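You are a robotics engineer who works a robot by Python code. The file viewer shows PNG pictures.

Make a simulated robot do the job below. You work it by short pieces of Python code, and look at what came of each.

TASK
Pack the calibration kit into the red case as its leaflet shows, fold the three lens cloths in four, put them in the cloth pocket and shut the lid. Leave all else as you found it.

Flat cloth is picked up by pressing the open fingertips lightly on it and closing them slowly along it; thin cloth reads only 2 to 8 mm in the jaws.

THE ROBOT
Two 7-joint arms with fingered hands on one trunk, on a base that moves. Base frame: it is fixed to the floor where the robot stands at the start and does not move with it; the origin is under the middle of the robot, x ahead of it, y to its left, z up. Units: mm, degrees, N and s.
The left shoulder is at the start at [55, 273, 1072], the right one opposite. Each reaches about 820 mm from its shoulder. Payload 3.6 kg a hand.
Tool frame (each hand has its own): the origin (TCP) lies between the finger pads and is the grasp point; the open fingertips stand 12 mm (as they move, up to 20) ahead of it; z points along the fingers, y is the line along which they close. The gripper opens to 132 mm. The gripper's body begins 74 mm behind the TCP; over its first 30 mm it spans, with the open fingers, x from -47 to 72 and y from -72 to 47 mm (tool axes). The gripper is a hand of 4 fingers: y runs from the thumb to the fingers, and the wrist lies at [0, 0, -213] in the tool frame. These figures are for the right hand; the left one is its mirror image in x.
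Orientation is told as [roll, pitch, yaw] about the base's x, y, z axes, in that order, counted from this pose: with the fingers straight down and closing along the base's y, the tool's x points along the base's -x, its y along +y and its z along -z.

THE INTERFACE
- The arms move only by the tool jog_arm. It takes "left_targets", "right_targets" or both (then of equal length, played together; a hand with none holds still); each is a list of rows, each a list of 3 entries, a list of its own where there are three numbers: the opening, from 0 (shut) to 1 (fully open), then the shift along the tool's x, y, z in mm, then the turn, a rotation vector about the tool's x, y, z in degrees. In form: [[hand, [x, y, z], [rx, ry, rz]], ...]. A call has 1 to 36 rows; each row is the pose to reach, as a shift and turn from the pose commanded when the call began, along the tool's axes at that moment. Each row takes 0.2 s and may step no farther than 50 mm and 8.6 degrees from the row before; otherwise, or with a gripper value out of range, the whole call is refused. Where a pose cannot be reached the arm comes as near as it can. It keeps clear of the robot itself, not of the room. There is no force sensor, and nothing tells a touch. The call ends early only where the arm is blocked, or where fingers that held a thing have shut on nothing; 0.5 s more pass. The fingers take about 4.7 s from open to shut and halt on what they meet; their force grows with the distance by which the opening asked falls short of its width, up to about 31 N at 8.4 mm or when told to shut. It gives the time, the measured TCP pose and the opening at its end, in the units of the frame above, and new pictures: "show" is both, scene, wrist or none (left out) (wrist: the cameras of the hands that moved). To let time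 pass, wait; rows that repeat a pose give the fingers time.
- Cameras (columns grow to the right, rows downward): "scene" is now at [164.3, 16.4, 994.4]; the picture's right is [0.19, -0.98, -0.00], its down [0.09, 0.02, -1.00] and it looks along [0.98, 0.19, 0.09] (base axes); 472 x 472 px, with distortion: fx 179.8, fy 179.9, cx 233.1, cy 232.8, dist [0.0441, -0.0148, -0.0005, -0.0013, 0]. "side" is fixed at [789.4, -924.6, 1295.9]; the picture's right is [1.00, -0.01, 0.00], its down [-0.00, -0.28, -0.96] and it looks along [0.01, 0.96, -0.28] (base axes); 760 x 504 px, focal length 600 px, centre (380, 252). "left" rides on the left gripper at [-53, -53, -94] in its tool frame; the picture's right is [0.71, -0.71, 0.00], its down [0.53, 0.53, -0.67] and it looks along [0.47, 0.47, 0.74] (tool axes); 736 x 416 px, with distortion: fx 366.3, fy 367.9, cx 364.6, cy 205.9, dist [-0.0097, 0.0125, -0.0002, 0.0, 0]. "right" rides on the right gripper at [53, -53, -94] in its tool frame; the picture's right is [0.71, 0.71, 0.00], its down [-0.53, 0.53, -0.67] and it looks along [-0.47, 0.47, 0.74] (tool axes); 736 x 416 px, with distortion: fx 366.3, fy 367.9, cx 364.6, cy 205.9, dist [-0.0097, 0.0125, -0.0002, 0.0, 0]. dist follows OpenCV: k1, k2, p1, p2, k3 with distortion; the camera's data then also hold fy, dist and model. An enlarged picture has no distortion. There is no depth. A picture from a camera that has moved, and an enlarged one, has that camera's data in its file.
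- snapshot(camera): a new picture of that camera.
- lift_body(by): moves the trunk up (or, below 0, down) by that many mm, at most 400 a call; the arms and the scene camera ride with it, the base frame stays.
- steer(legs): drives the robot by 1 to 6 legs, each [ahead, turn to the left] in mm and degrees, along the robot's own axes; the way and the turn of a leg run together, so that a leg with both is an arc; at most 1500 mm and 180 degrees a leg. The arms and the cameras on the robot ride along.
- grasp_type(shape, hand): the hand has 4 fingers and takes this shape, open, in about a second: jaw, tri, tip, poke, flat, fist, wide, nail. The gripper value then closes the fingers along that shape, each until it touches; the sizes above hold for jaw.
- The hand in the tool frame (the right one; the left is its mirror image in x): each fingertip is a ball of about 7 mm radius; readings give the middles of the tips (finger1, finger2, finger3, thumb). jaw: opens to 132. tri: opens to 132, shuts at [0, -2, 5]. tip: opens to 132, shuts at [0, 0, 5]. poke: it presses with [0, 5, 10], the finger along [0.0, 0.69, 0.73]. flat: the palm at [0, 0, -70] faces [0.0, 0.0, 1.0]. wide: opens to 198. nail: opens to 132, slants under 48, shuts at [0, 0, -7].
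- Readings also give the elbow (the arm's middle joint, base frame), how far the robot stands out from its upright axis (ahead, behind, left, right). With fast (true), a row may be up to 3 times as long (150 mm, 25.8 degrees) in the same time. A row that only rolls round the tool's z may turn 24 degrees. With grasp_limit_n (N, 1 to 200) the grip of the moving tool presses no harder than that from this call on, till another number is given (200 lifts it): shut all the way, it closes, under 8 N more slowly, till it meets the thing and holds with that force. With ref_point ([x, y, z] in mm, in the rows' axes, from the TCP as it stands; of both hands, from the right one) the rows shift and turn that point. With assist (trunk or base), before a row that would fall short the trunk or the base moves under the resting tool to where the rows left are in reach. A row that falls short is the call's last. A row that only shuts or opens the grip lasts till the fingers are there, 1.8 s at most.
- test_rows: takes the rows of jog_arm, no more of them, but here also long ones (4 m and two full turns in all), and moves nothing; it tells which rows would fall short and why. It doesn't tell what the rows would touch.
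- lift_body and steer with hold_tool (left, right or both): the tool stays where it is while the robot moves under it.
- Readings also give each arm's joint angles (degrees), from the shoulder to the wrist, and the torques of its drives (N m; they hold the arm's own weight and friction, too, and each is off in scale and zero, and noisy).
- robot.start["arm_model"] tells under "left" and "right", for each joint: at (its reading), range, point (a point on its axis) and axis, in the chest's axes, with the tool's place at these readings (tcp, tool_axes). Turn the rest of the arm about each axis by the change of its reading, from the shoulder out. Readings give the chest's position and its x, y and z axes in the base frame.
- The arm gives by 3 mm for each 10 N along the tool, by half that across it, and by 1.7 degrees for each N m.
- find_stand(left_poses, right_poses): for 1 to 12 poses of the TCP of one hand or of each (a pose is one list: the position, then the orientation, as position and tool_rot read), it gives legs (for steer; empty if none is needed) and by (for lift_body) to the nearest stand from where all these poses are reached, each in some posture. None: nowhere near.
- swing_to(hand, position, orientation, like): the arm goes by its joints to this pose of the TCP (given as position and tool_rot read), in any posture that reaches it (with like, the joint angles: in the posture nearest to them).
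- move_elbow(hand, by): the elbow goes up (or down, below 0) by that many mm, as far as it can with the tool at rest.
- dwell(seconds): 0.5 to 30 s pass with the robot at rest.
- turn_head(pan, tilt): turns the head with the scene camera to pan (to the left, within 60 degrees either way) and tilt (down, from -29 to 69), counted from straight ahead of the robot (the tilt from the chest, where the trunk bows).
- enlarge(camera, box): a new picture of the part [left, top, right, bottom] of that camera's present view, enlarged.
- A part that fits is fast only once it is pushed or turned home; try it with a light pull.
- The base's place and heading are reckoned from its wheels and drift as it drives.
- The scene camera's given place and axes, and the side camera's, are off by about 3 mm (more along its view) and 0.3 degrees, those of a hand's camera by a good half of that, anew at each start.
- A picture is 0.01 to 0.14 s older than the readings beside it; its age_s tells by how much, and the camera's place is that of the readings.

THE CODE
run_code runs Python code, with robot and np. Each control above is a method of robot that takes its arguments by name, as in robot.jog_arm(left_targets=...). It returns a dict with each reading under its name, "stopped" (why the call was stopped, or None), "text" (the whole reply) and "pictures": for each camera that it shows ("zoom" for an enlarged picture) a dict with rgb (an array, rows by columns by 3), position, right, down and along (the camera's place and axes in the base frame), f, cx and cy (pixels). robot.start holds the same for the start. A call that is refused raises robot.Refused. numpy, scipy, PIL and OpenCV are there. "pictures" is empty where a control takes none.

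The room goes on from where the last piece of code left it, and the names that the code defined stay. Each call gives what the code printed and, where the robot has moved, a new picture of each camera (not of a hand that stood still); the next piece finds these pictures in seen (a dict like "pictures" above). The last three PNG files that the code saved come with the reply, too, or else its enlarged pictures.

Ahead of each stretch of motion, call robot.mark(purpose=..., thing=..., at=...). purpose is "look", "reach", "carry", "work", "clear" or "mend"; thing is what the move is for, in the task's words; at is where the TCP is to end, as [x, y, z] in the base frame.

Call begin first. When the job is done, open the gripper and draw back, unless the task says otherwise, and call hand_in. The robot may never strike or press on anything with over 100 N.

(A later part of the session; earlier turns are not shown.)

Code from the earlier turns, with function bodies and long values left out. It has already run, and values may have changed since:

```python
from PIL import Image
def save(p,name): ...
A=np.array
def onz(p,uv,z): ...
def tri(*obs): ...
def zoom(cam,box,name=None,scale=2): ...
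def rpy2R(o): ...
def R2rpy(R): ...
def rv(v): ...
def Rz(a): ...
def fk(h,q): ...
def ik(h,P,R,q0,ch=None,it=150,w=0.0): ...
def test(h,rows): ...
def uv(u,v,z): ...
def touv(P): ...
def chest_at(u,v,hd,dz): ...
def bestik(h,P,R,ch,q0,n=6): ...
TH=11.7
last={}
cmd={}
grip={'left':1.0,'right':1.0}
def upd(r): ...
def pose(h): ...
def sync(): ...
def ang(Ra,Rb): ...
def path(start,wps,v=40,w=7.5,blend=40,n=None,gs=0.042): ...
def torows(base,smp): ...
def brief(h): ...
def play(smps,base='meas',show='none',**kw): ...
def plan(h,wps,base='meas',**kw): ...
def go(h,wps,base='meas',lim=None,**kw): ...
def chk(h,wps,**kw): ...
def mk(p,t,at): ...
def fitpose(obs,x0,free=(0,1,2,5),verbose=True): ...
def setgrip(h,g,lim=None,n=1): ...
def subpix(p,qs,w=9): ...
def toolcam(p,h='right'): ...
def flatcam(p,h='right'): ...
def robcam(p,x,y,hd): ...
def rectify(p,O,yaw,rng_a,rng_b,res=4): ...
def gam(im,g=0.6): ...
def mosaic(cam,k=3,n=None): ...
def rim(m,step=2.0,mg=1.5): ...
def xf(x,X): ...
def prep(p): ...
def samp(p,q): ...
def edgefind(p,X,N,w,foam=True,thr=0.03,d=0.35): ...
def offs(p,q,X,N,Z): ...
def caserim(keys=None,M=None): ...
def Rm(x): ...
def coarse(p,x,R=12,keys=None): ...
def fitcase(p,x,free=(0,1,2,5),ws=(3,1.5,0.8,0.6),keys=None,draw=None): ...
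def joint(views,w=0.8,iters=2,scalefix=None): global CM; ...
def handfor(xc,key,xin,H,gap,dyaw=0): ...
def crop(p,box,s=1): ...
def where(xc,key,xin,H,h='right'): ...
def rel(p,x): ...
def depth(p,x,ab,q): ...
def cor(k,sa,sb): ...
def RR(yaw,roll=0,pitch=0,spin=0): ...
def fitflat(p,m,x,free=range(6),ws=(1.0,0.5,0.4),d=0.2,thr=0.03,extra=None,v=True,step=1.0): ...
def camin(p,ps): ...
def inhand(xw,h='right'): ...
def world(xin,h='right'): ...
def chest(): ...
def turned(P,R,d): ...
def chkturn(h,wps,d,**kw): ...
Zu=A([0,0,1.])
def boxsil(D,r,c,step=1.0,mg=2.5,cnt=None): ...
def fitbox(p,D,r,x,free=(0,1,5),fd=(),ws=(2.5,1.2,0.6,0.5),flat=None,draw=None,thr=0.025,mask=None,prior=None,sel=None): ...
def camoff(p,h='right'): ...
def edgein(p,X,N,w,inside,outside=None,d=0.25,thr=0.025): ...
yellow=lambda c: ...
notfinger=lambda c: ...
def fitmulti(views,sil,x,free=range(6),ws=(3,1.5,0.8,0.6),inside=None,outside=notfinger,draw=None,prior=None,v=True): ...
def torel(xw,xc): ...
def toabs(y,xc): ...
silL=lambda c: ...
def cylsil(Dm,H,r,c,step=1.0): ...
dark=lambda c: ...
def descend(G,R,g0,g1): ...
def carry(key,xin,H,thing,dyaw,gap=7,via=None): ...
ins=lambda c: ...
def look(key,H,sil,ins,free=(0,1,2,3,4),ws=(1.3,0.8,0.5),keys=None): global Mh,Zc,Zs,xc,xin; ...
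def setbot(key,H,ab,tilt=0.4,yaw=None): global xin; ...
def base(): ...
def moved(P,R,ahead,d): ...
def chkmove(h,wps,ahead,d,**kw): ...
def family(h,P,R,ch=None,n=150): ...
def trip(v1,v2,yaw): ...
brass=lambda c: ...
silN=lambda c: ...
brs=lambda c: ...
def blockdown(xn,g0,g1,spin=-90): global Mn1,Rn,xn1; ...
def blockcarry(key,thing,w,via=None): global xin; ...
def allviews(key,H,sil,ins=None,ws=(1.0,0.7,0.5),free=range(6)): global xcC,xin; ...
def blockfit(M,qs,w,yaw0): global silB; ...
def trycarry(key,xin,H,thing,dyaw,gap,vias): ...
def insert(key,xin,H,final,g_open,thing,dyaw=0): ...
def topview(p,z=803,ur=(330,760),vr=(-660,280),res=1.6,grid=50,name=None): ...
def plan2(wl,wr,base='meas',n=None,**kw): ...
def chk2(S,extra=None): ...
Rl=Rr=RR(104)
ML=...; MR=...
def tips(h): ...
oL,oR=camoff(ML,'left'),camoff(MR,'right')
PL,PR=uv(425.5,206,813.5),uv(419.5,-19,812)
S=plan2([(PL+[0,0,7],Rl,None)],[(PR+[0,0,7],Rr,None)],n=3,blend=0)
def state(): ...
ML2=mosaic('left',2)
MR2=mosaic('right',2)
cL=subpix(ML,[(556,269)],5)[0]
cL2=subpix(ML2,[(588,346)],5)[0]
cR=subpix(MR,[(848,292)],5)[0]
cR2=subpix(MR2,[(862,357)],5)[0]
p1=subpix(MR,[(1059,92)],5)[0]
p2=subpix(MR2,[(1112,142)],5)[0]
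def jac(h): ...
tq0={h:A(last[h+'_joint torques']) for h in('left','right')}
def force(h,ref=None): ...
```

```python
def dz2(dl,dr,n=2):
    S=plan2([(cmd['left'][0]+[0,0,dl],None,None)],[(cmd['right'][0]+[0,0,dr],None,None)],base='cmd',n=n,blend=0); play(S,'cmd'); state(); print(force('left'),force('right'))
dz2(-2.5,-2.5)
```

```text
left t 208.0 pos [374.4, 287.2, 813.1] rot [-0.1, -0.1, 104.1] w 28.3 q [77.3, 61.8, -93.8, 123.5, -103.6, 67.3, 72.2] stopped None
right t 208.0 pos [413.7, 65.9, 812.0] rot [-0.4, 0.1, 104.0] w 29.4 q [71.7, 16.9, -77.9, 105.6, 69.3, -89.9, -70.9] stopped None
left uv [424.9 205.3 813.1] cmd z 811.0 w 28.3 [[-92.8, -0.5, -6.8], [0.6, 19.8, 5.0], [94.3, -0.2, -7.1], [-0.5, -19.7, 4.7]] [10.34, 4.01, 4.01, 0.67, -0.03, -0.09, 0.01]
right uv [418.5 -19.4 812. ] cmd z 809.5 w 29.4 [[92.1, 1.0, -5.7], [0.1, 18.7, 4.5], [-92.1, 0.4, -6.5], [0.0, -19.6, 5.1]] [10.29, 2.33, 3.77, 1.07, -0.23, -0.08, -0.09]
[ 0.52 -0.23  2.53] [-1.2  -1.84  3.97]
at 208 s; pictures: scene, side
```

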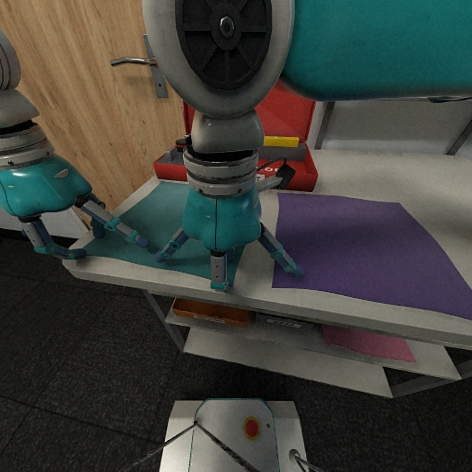

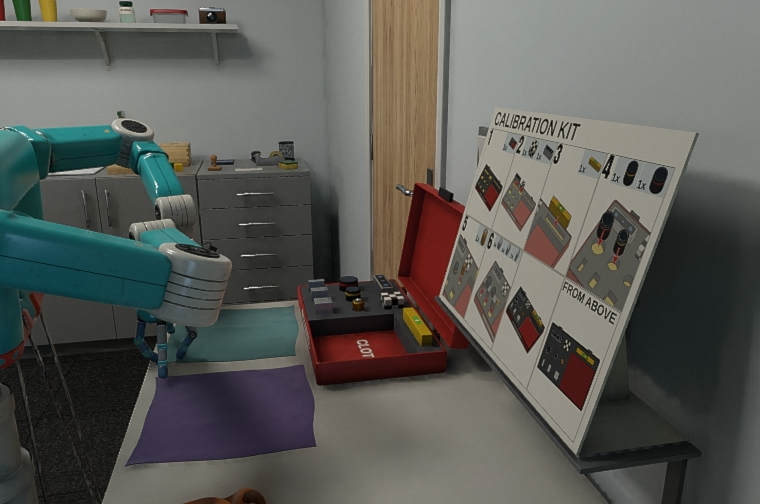

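```python
def closeslow(hs,lim=20,n=8):
    S={h:[(cmd[h][0],cmd[h][1],float(g)) for g in np.r_[np.linspace(grip[h],0,n+1)[1:],0]] for h in hs}
    play(S,'cmd',grasp_limit_n=lim); state()
mk('work','teal lens cloth',uv(590,-35,822))
closeslow(['left','right'])
ZL=zoom('left',[240,70,500,290],'a.png',1.5); ZR=zoom('right',[240,70,500,290],'b.png',1.5); Zs=zoom('side',[130,310,230,390],'c.png',1.3)
```

```text
left t 210.3 pos [374.3, 287.6, 811.4] rot [-0.1, -0.1, 104.1] w 13.2 q [77.2, 61.7, -93.9, 123.5, -103.8, 67.2, 72.3] stopped None
right t 210.3 pos [414.5, 66.0, 810.3] rot [-0.5, 0.1, 104.0] w 11.8 q [71.6, 16.9, -78.1, 105.6, 69.0, -89.8, -70.8] stopped None
left uv [424.8 205.7 811.4] cmd z 811.0 w 13.2 [[-75.7, 0.4, 4.2], [0.2, 5.0, 0.9], [76.3, -0.2, 3.9], [0.0, -8.0, 1.7]] [11.39, 4.58, 5.08, 0.71, -0.01, 0.02, 0.0]
right uv [419.3 -19.4 810.3] cmd z 809.5 w 11.8 [[79.3, -0.4, 2.9], [0.2, 4.9, 1.2], [-77.3, -0.4, 2.6], [0.3, -9.1, 2.9]] [10.05, 2.74, 4.73, 1.77, -0.02, -0.23, -0.06]
at 210 s; pictures: scene, right, left, side, a.png, b.png, c.png
```

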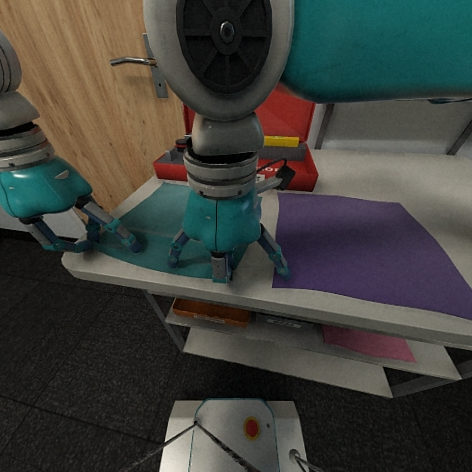

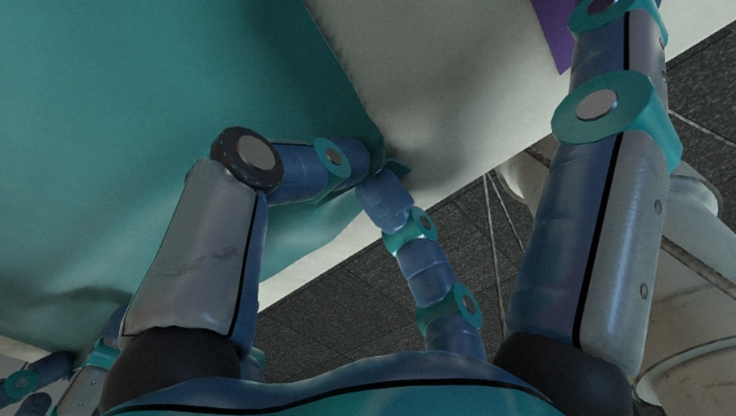

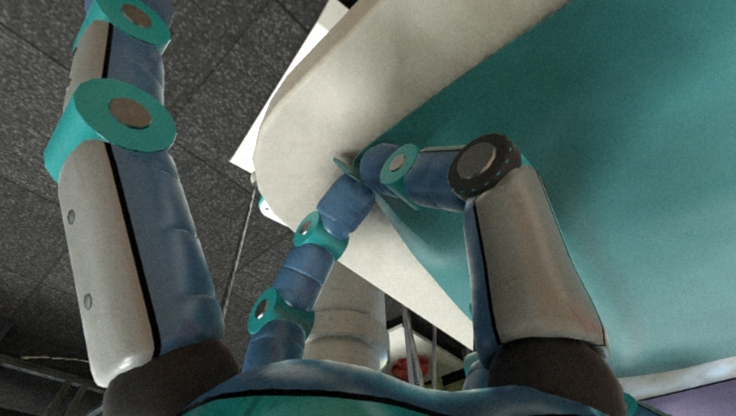

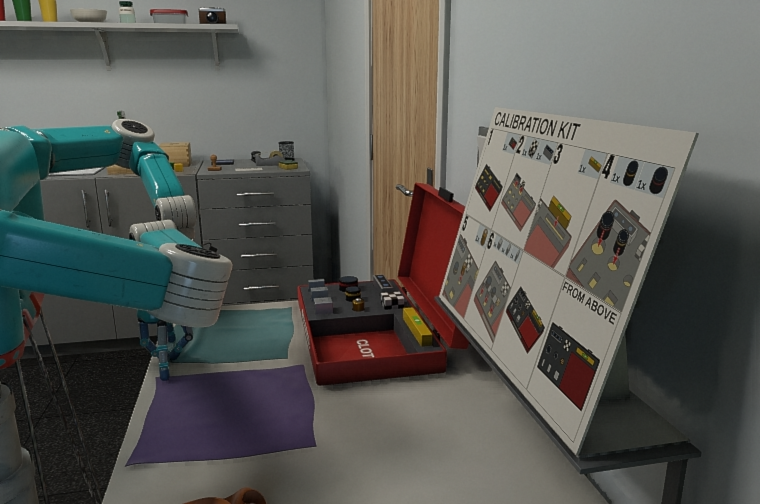

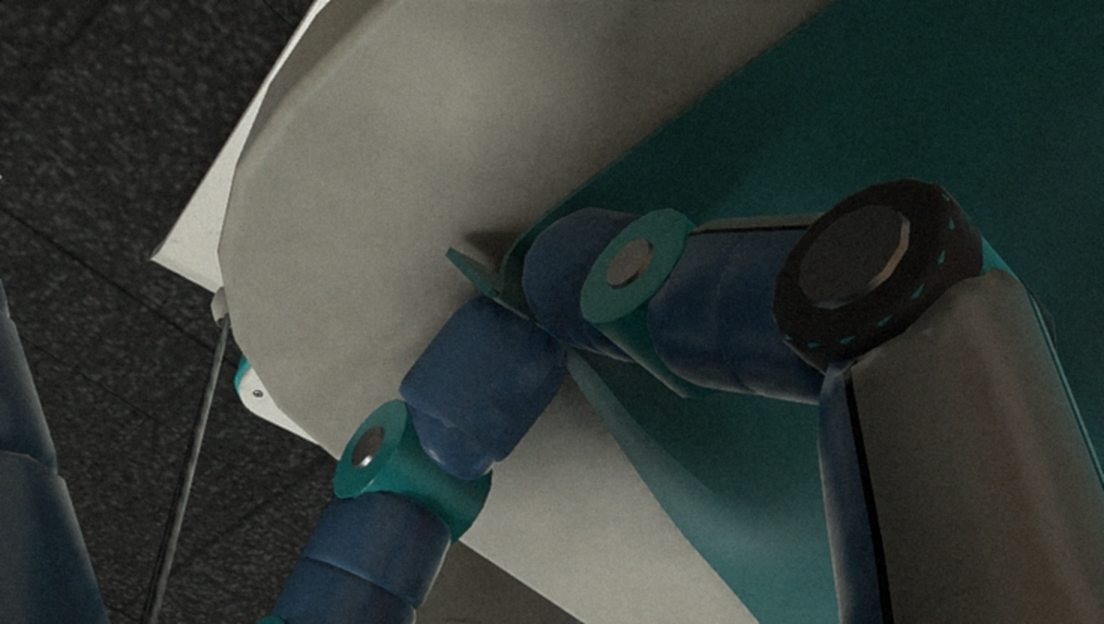

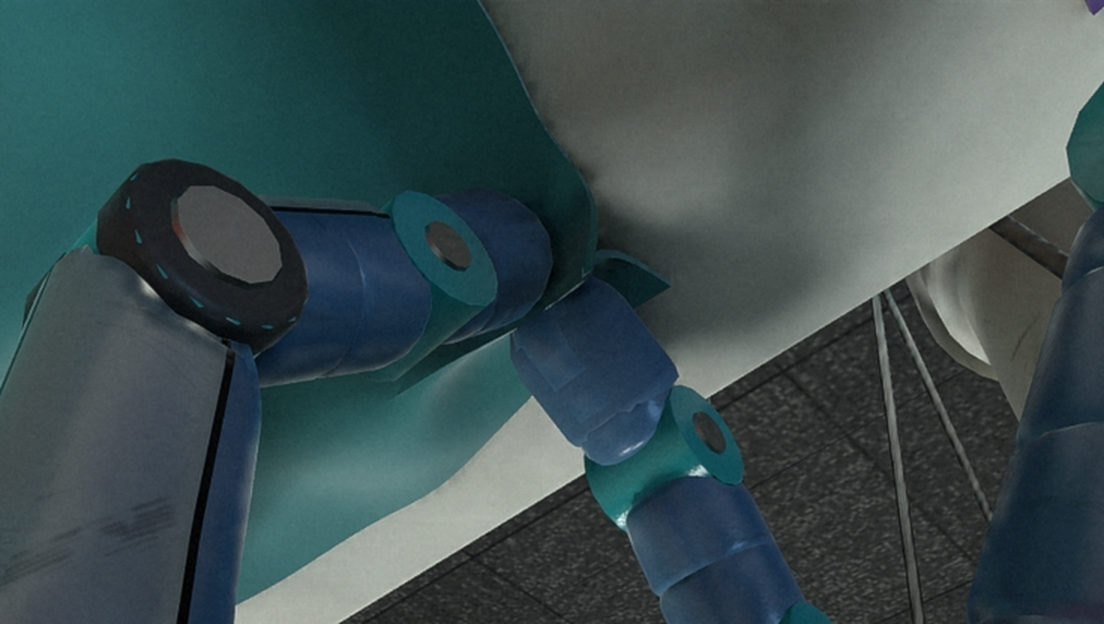

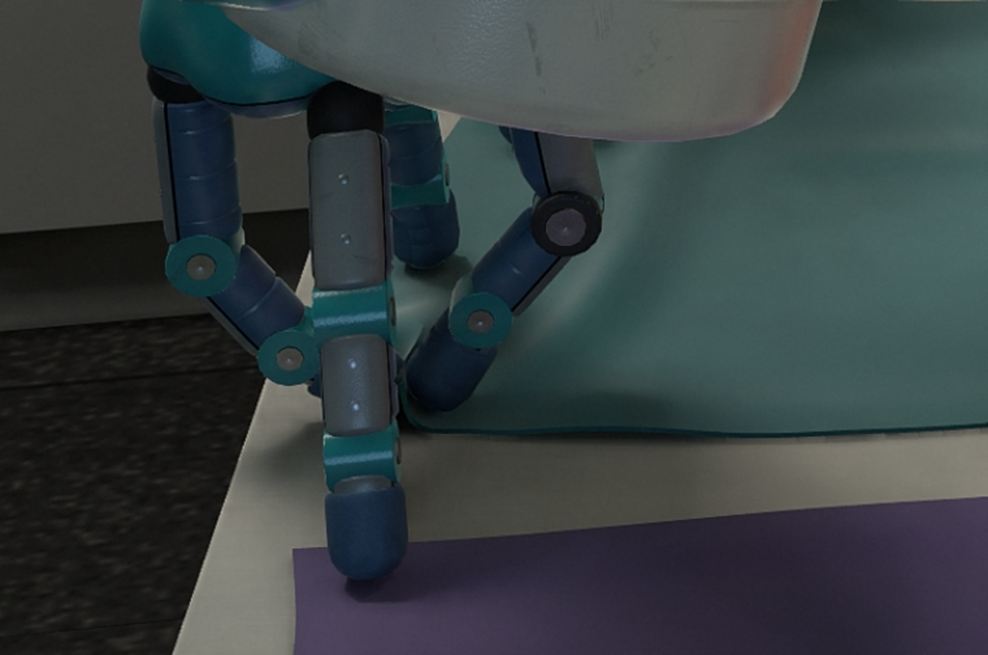

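```python
def rel2(dl,dr=None): 
    dr=dl if dr is None else dr
    return cmd['left'][0]+Rz(TH)@A(dl,float),cmd['right'][0]+Rz(TH)@A(dr,float)
a=rel2([0,0,25]); b=rel2([-18,0,85])
S=plan2([(a[0],None,None),(b[0],None,None)],[(a[1],None,None),(b[1],None,None)],base='cmd',v=14,blend=20)
if chk2(S):
    play(S,'cmd'); state()
    Ms=mosaic('scene',2); Mz=zoom('side',[120,270,330,410],'b.png',1.6)
    im=np.hstack([topview(Ms,ur=(350,720),vr=(-130,270),res=1.8),topview(Mz,z=807,ur=(350,720),vr=(-130,270),res=1.8)]); Image.fromarray(im).save('a.png')
```

```text
['every row is in reach']
left t 212.5 pos [357.5, 284.5, 896.4] rot [-0.1, -0.1, 104.1] w 12.6 q [86.1, 69.3, -88.8, 132.0, -92.1, 73.0, 72.4] stopped None
right t 212.5 pos [396.8, 62.2, 894.4] rot [-0.4, 0.2, 103.9] w 11.8 q [78.5, 17.4, -69.9, 112.3, 78.6, -97.4, -64.4] stopped None
left uv [407.8 206.1 896.4] cmd z 896.0 w 12.6 [[-75.7, 0.4, 4.2], [0.2, 5.0, 0.9], [76.3, -0.2, 3.9], [0.1, -6.8, 2.4]] [10.85, 3.54, 5.07, -0.49, 0.0, 0.09, -0.01]
right uv [401.2 -19.6 894.4] cmd z 894.5 w 11.8 [[75.2, -0.6, 4.0], [0.2, 4.9, 1.2], [-75.3, -0.2, 4.1], [0.3, -9.1, 2.9]] [11.59, 2.49, 5.42, 1.71, -0.03, -0.24, -0.05]
at 213 s; pictures: scene, right, left, side, b.png, a.png
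```

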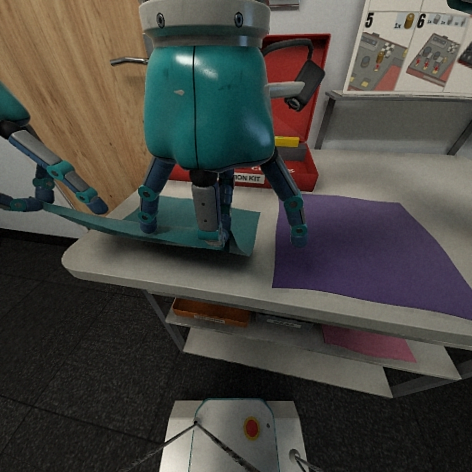

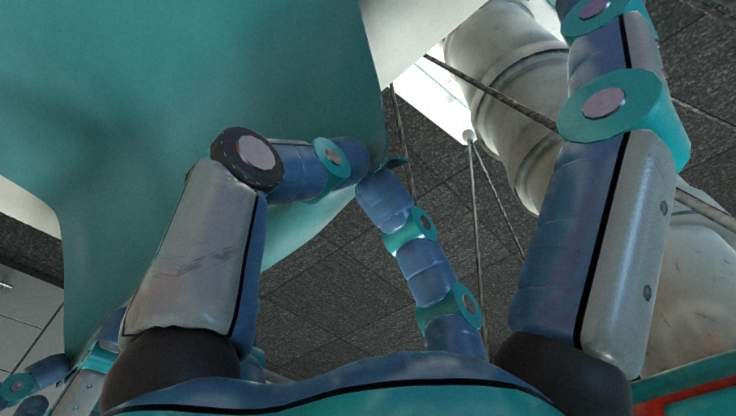

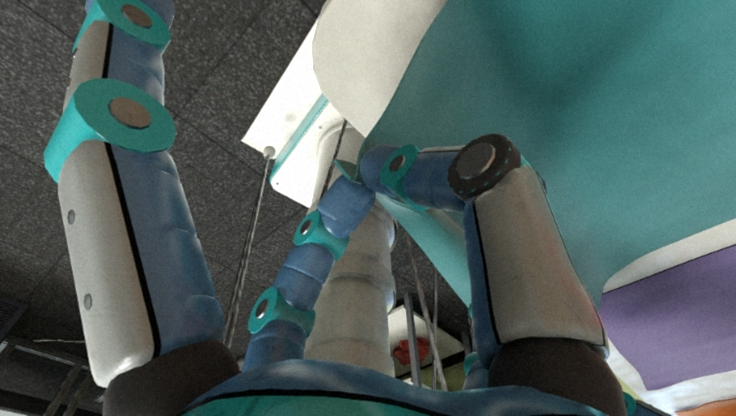

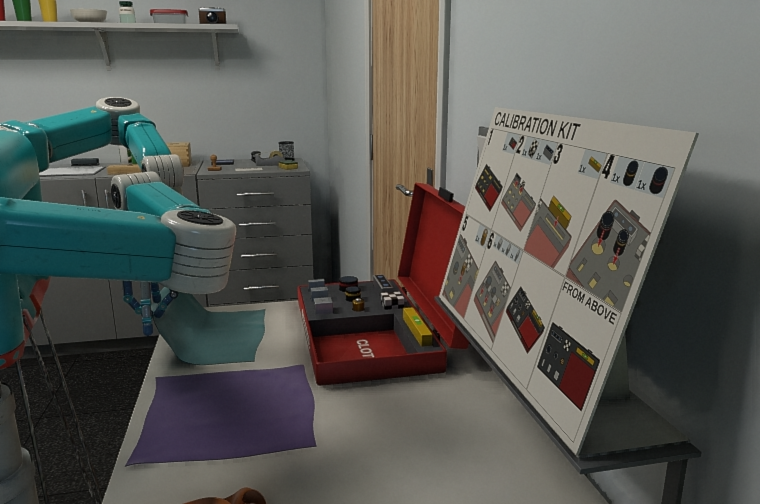

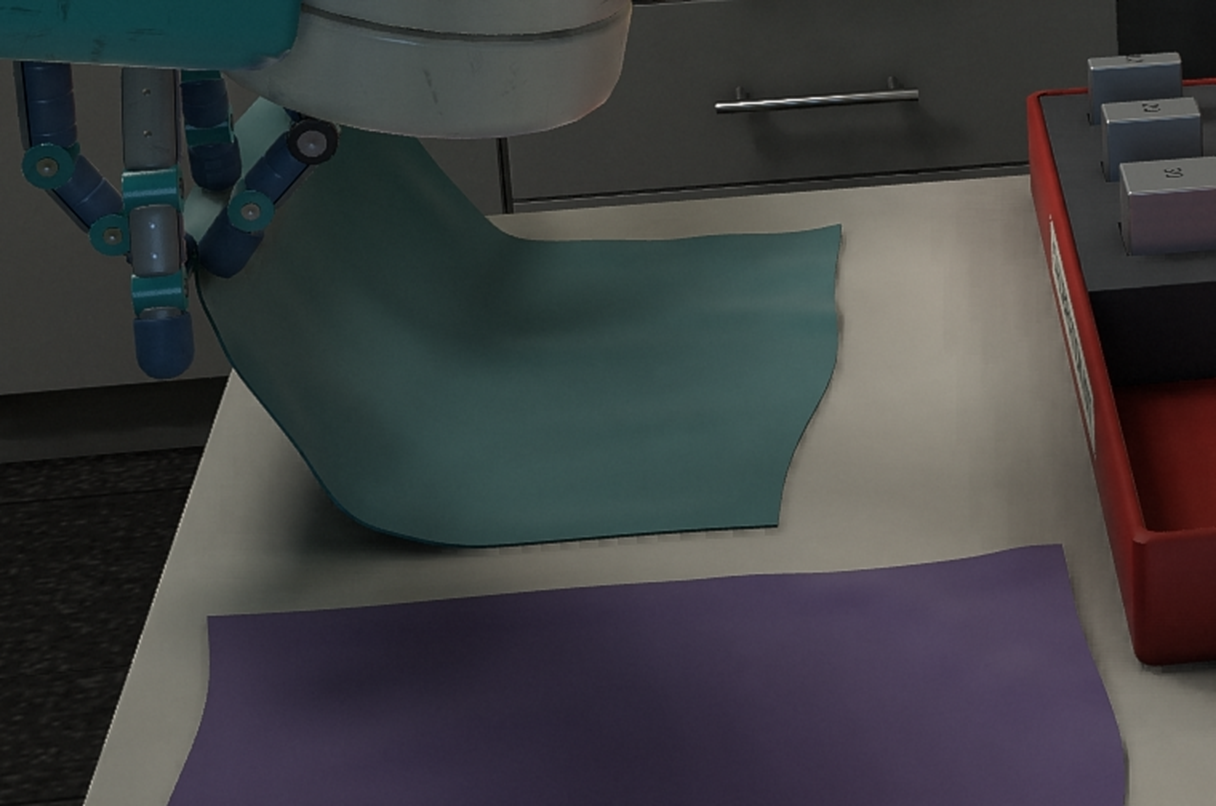

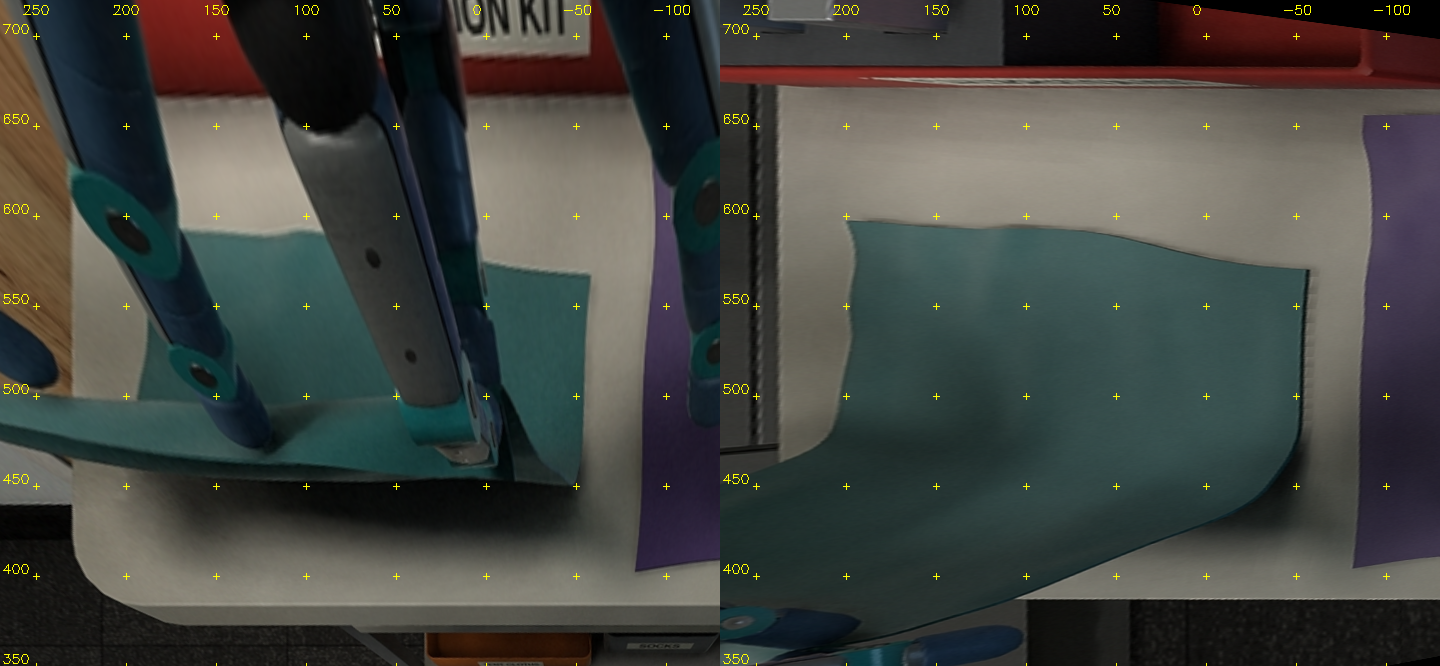

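```python
def arc(h,end,yaw,apex=100):
    P=touv(cmd[h][0]); E=A(end,float); out=[]
    for t,z in((0.22,apex-2),(0.45,apex),(0.73,apex*0.77),(0.95,38),(1.0,E[2]-802)):
        q=P+(E-P)*t; out.append((uv(q[0],q[1],802+z),RR(yaw) if t>0.7 else None,None))
    return out
S=plan2(arc('left',(567,182,822),101),arc('right',(543,-42,821),101),base='cmd',v=16,blend=30)
def views(ur=(350,720),vr=(-130,270),box=[120,270,330,410],res=1.8):
    global Ms,Mz
    Ms=mosaic('scene',2); Mz=zoom('side',box,'b.png',1.6)
    im=np.hstack([topview(Ms,ur=ur,vr=vr,res=res),topview(Mz,z=807,ur=ur,vr=vr,res=res)]); Image.fromarray(im).save('a.png')
if chk2(S):
    play(S,'cmd'); state(); views()
```

```text
['every row is in reach']
left t 216.8 pos [518.1, 292.9, 822.0] rot [0.0, 0.0, 100.8] w 12.6 q [81.7, 44.7, -89.9, 88.9, -90.6, 70.2, 49.5] stopped None
right t 216.8 pos [540.1, 68.5, 821.3] rot [-0.5, 0.2, 101.2] w 11.8 q [72.7, 23.6, -72.6, 89.8, 73.1, -87.5, -90.5] stopped None
left uv [566.7 181.8 822. ] cmd z 822.0 w 12.6 [[-75.7, 0.4, 4.2], [0.2, 5.0, 0.9], [76.3, -0.2, 3.9], [0.1, -6.8, 2.4]] [14.81, 4.75, 5.69, 0.03, -0.13, -0.05, 0.08]
right uv [542.8 -42.4 821.3] cmd z 821.0 w 11.8 [[75.2, -0.6, 4.0], [0.2, 4.9, 1.2], [-75.3, -0.2, 4.1], [0.3, -9.1, 2.9]] [13.44, 4.22, 5.61, 2.09, -0.19, -0.2, -0.07]
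at 218 s; pictures: scene, right, left, side, b.png, a.png
```

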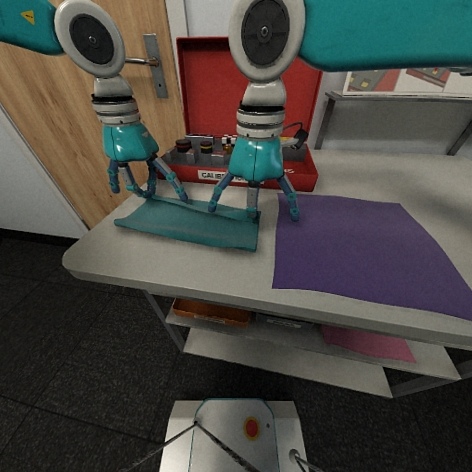

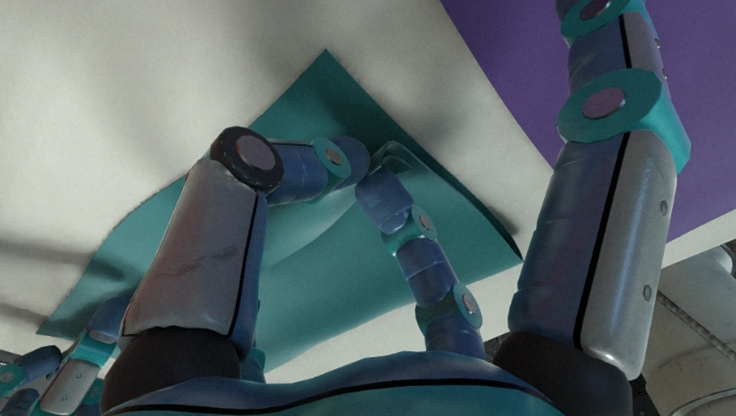

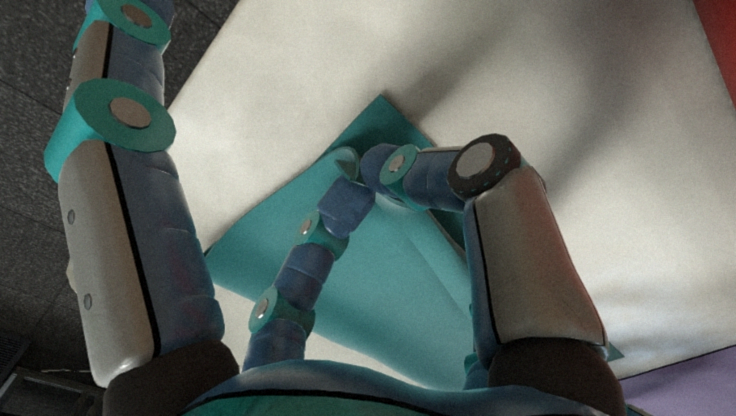

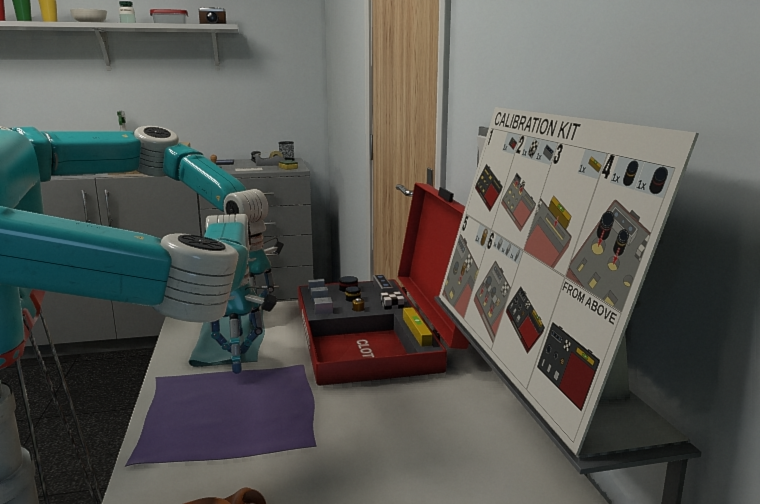

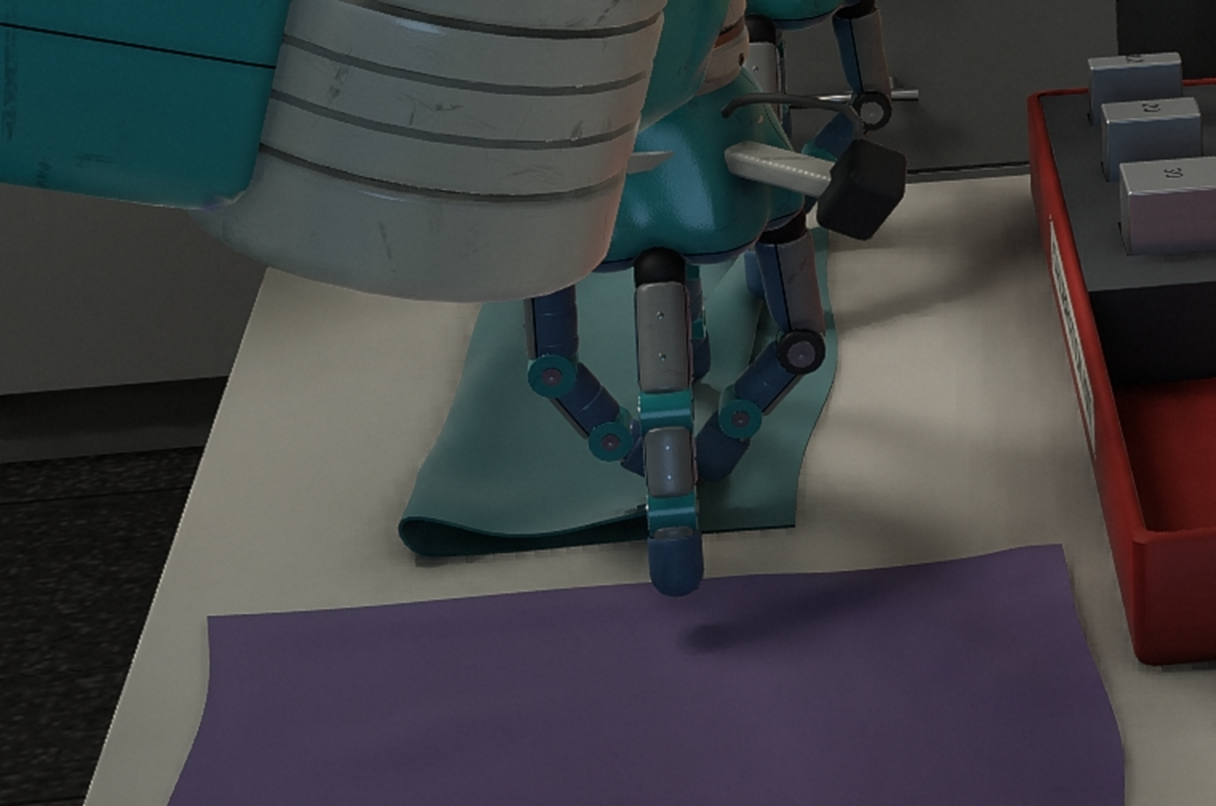

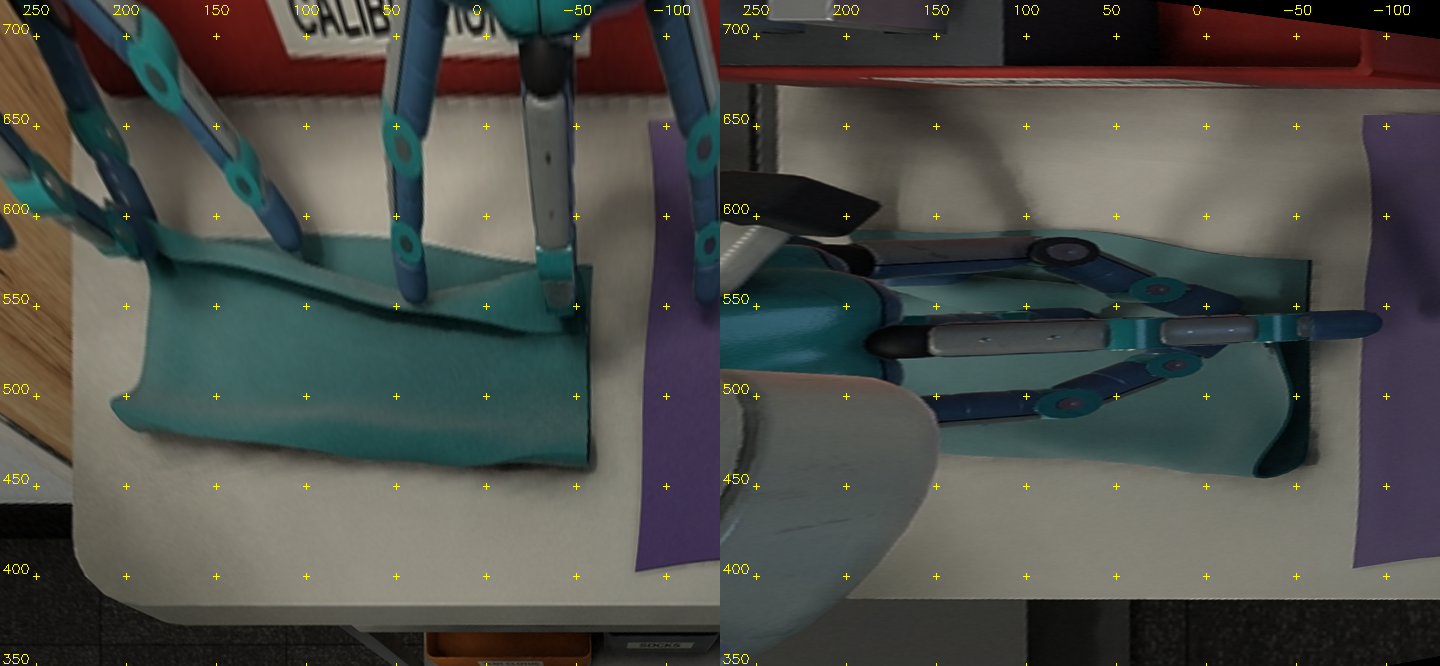

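```python
def release(hs,d0,dirv=(1,0),gs=(0,0.05,0.1,0.15,0.2,0.22,0.22,0.22)):
    S={}
    for h in hs:
        P,R=cmd[h]; dv=Rz(TH)@A([dirv[0],dirv[1],0.])
        S[h]=[(P+dv*(d0[h]+f)+Zu*z,R,g) for (f,z),g in zip([(0,0),(2,0),(6,1),(11,4),(17,10),(22,20),(25,33),(26,42)],gs)]
    play(S,'cmd')
mk('clear','teal lens cloth',uv(570,-42,863))
release(['left','right'],{'left':0,'right':4}); state(); views()
```

```text
left t 219.8 pos [543.2, 298.0, 863.9] rot [0.0, 0.0, 100.8] w 29.4 q [85.3, 43.8, -87.3, 83.7, -86.4, 74.7, 45.2] stopped None
right t 219.8 pos [569.4, 74.6, 863.6] rot [-0.5, 0.1, 101.2] w 28.8 q [76.8, 24.6, -69.2, 85.8, 77.1, -90.5, -95.0] stopped None
left uv [592.3 181.7 863.9] cmd z 864.0 w 29.4 [[-95.5, 0.1, -10.0], [0.0, 21.6, 5.1], [96.7, -0.7, -8.9], [-0.3, -21.2, 5.0]] [16.03, 4.41, 5.97, -0.72, 0.04, 0.04, -0.03]
right uv [572.7 -42.4 863.6] cmd z 863.0 w 28.8 [[91.9, 0.1, -6.8], [-0.1, 21.4, 5.4], [-95.6, 0.6, -8.7], [0.3, -20.4, 5.2]] [14.28, 4.35, 5.86, 1.53, -0.06, -0.13, -0.13]
at 220 s; pictures: scene, right, left, side, b.png, a.png
```

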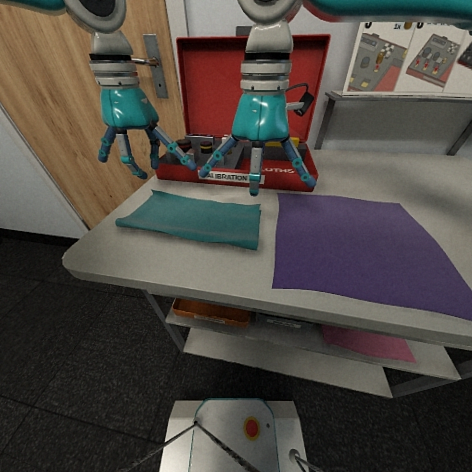

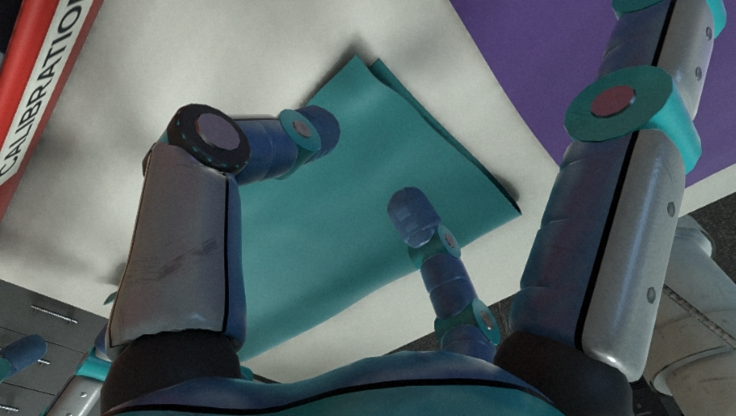

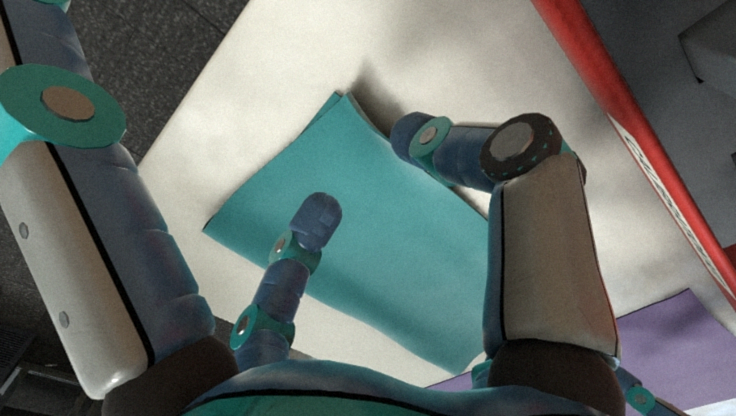

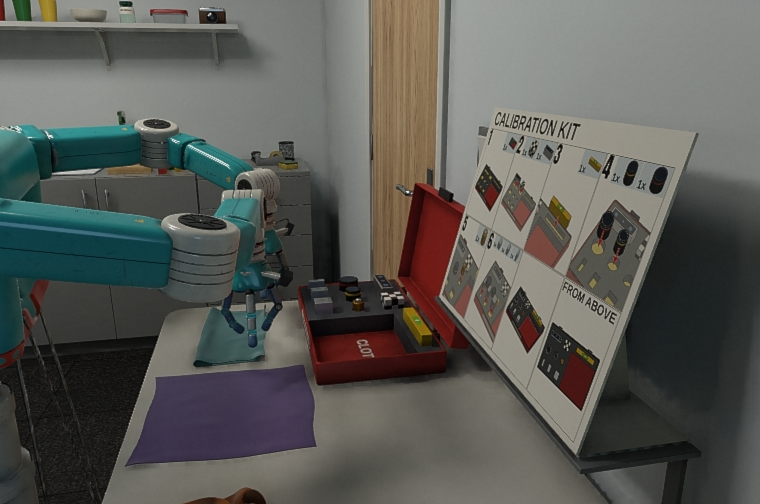

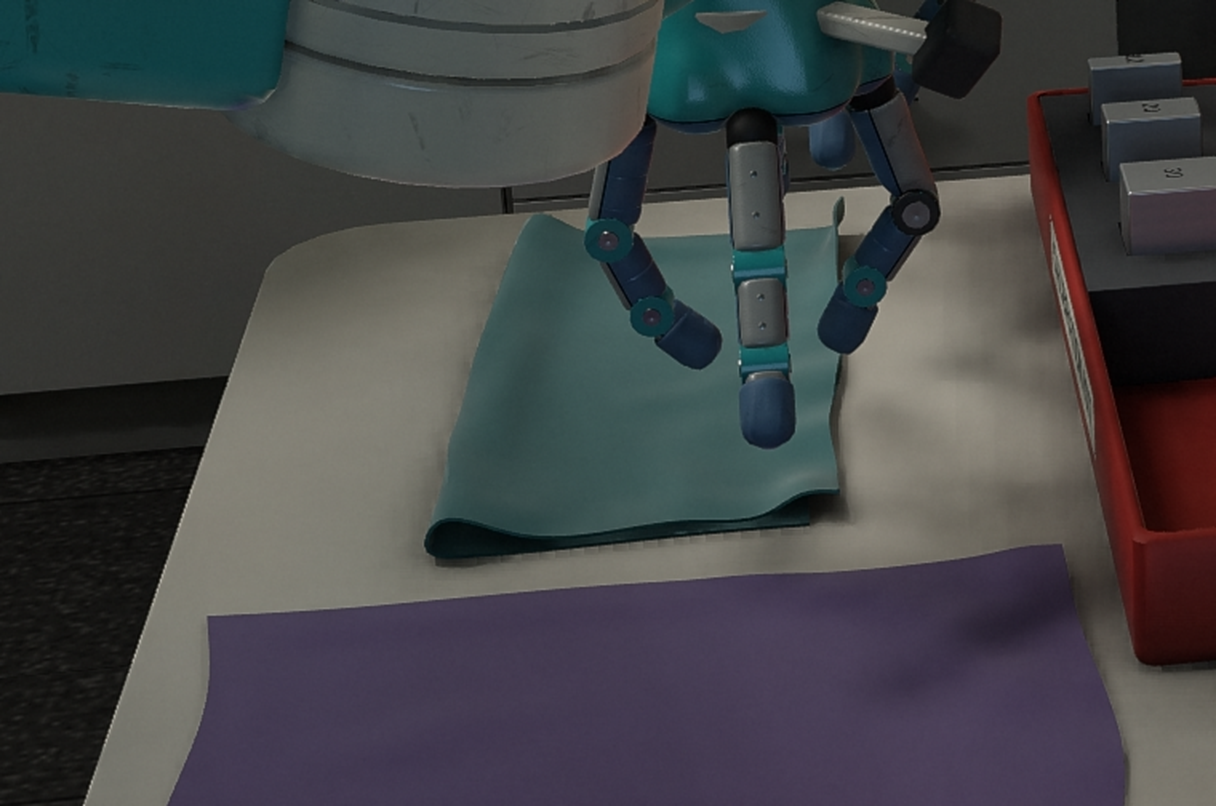

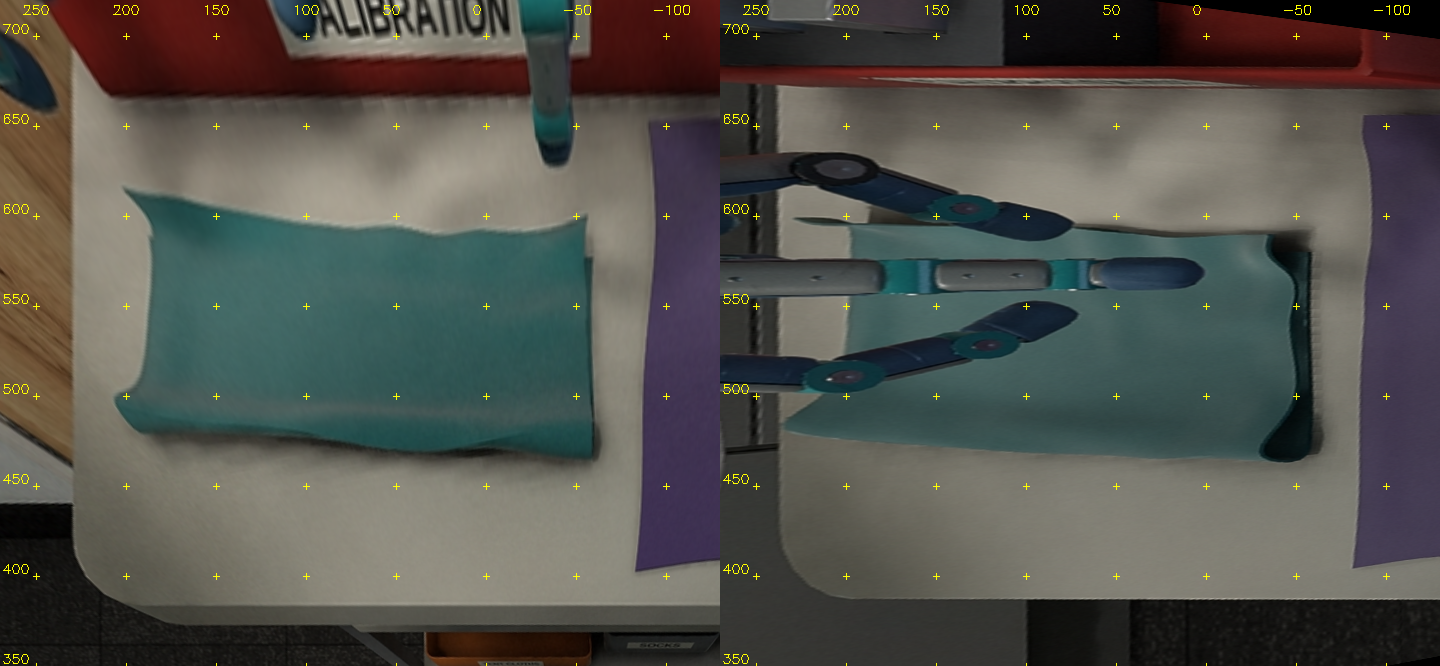

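```python
mk('reach','teal lens cloth',uv(525,-37,812))
Rl=RR(10)
S=plan2([(uv(550,40,868),RR(45),0.23),(uv(525,-37,838),Rl,0.23)],[(uv(520,-200,890),None,0.22),(uv(450,-310,900),None,0.22)],v=30,w=8,blend=40)
if chk2(S,{'left':[(uv(525,-37,811),Rl,0),(uv(525,70,910),Rl,0),(uv(535,170,825),Rl,0)],'right':[S['right'][-1]]*3}):
    play(S); state(); ML=mosaic('left',2); save(ML,'b.png')
    topview(ML,z=804,ur=(420,640),vr=(-150,100),res=4,grid=20,name='a.png'); print(touv(camoff(ML,'left')))
```

```text
['every row is in reach']
left t 223.1 pos [522.5, 70.3, 837.9] rot [0.0, 0.3, 10.1] w 30.5 q [89.0, 16.6, -87.5, 83.5, -91.3, 75.2, -17.4] stopped None
right t 223.1 pos [502.1, -212.1, 901.2] rot [-0.2, 0.1, 101.2] w 28.8 q [57.3, 78.5, -58.4, 143.0, 84.3, -86.2, -92.3] stopped None
left uv [525.9 -37.1 837.9] cmd z 838.0 w 30.5 [[-95.5, 0.1, -10.0], [0.0, 21.6, 5.1], [96.7, -0.7, -8.9], [0.0, -22.1, 4.5]] [14.83, 3.35, 5.93, -0.37, 0.06, 0.03, -0.03]
right uv [ 448.7 -309.5  901.2] cmd z 900.0 w 28.8 [[91.9, 0.1, -6.8], [-0.1, 21.4, 5.4], [-95.8, 0.4, -9.6], [0.3, -20.4, 5.2]] [7.74, 5.78, 4.09, 0.62, -0.21, -0.16, -0.14]
[ 0.64 -1.05 -0.02]
at 223 s; pictures: scene, right, left, side, b.png, a.png
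```

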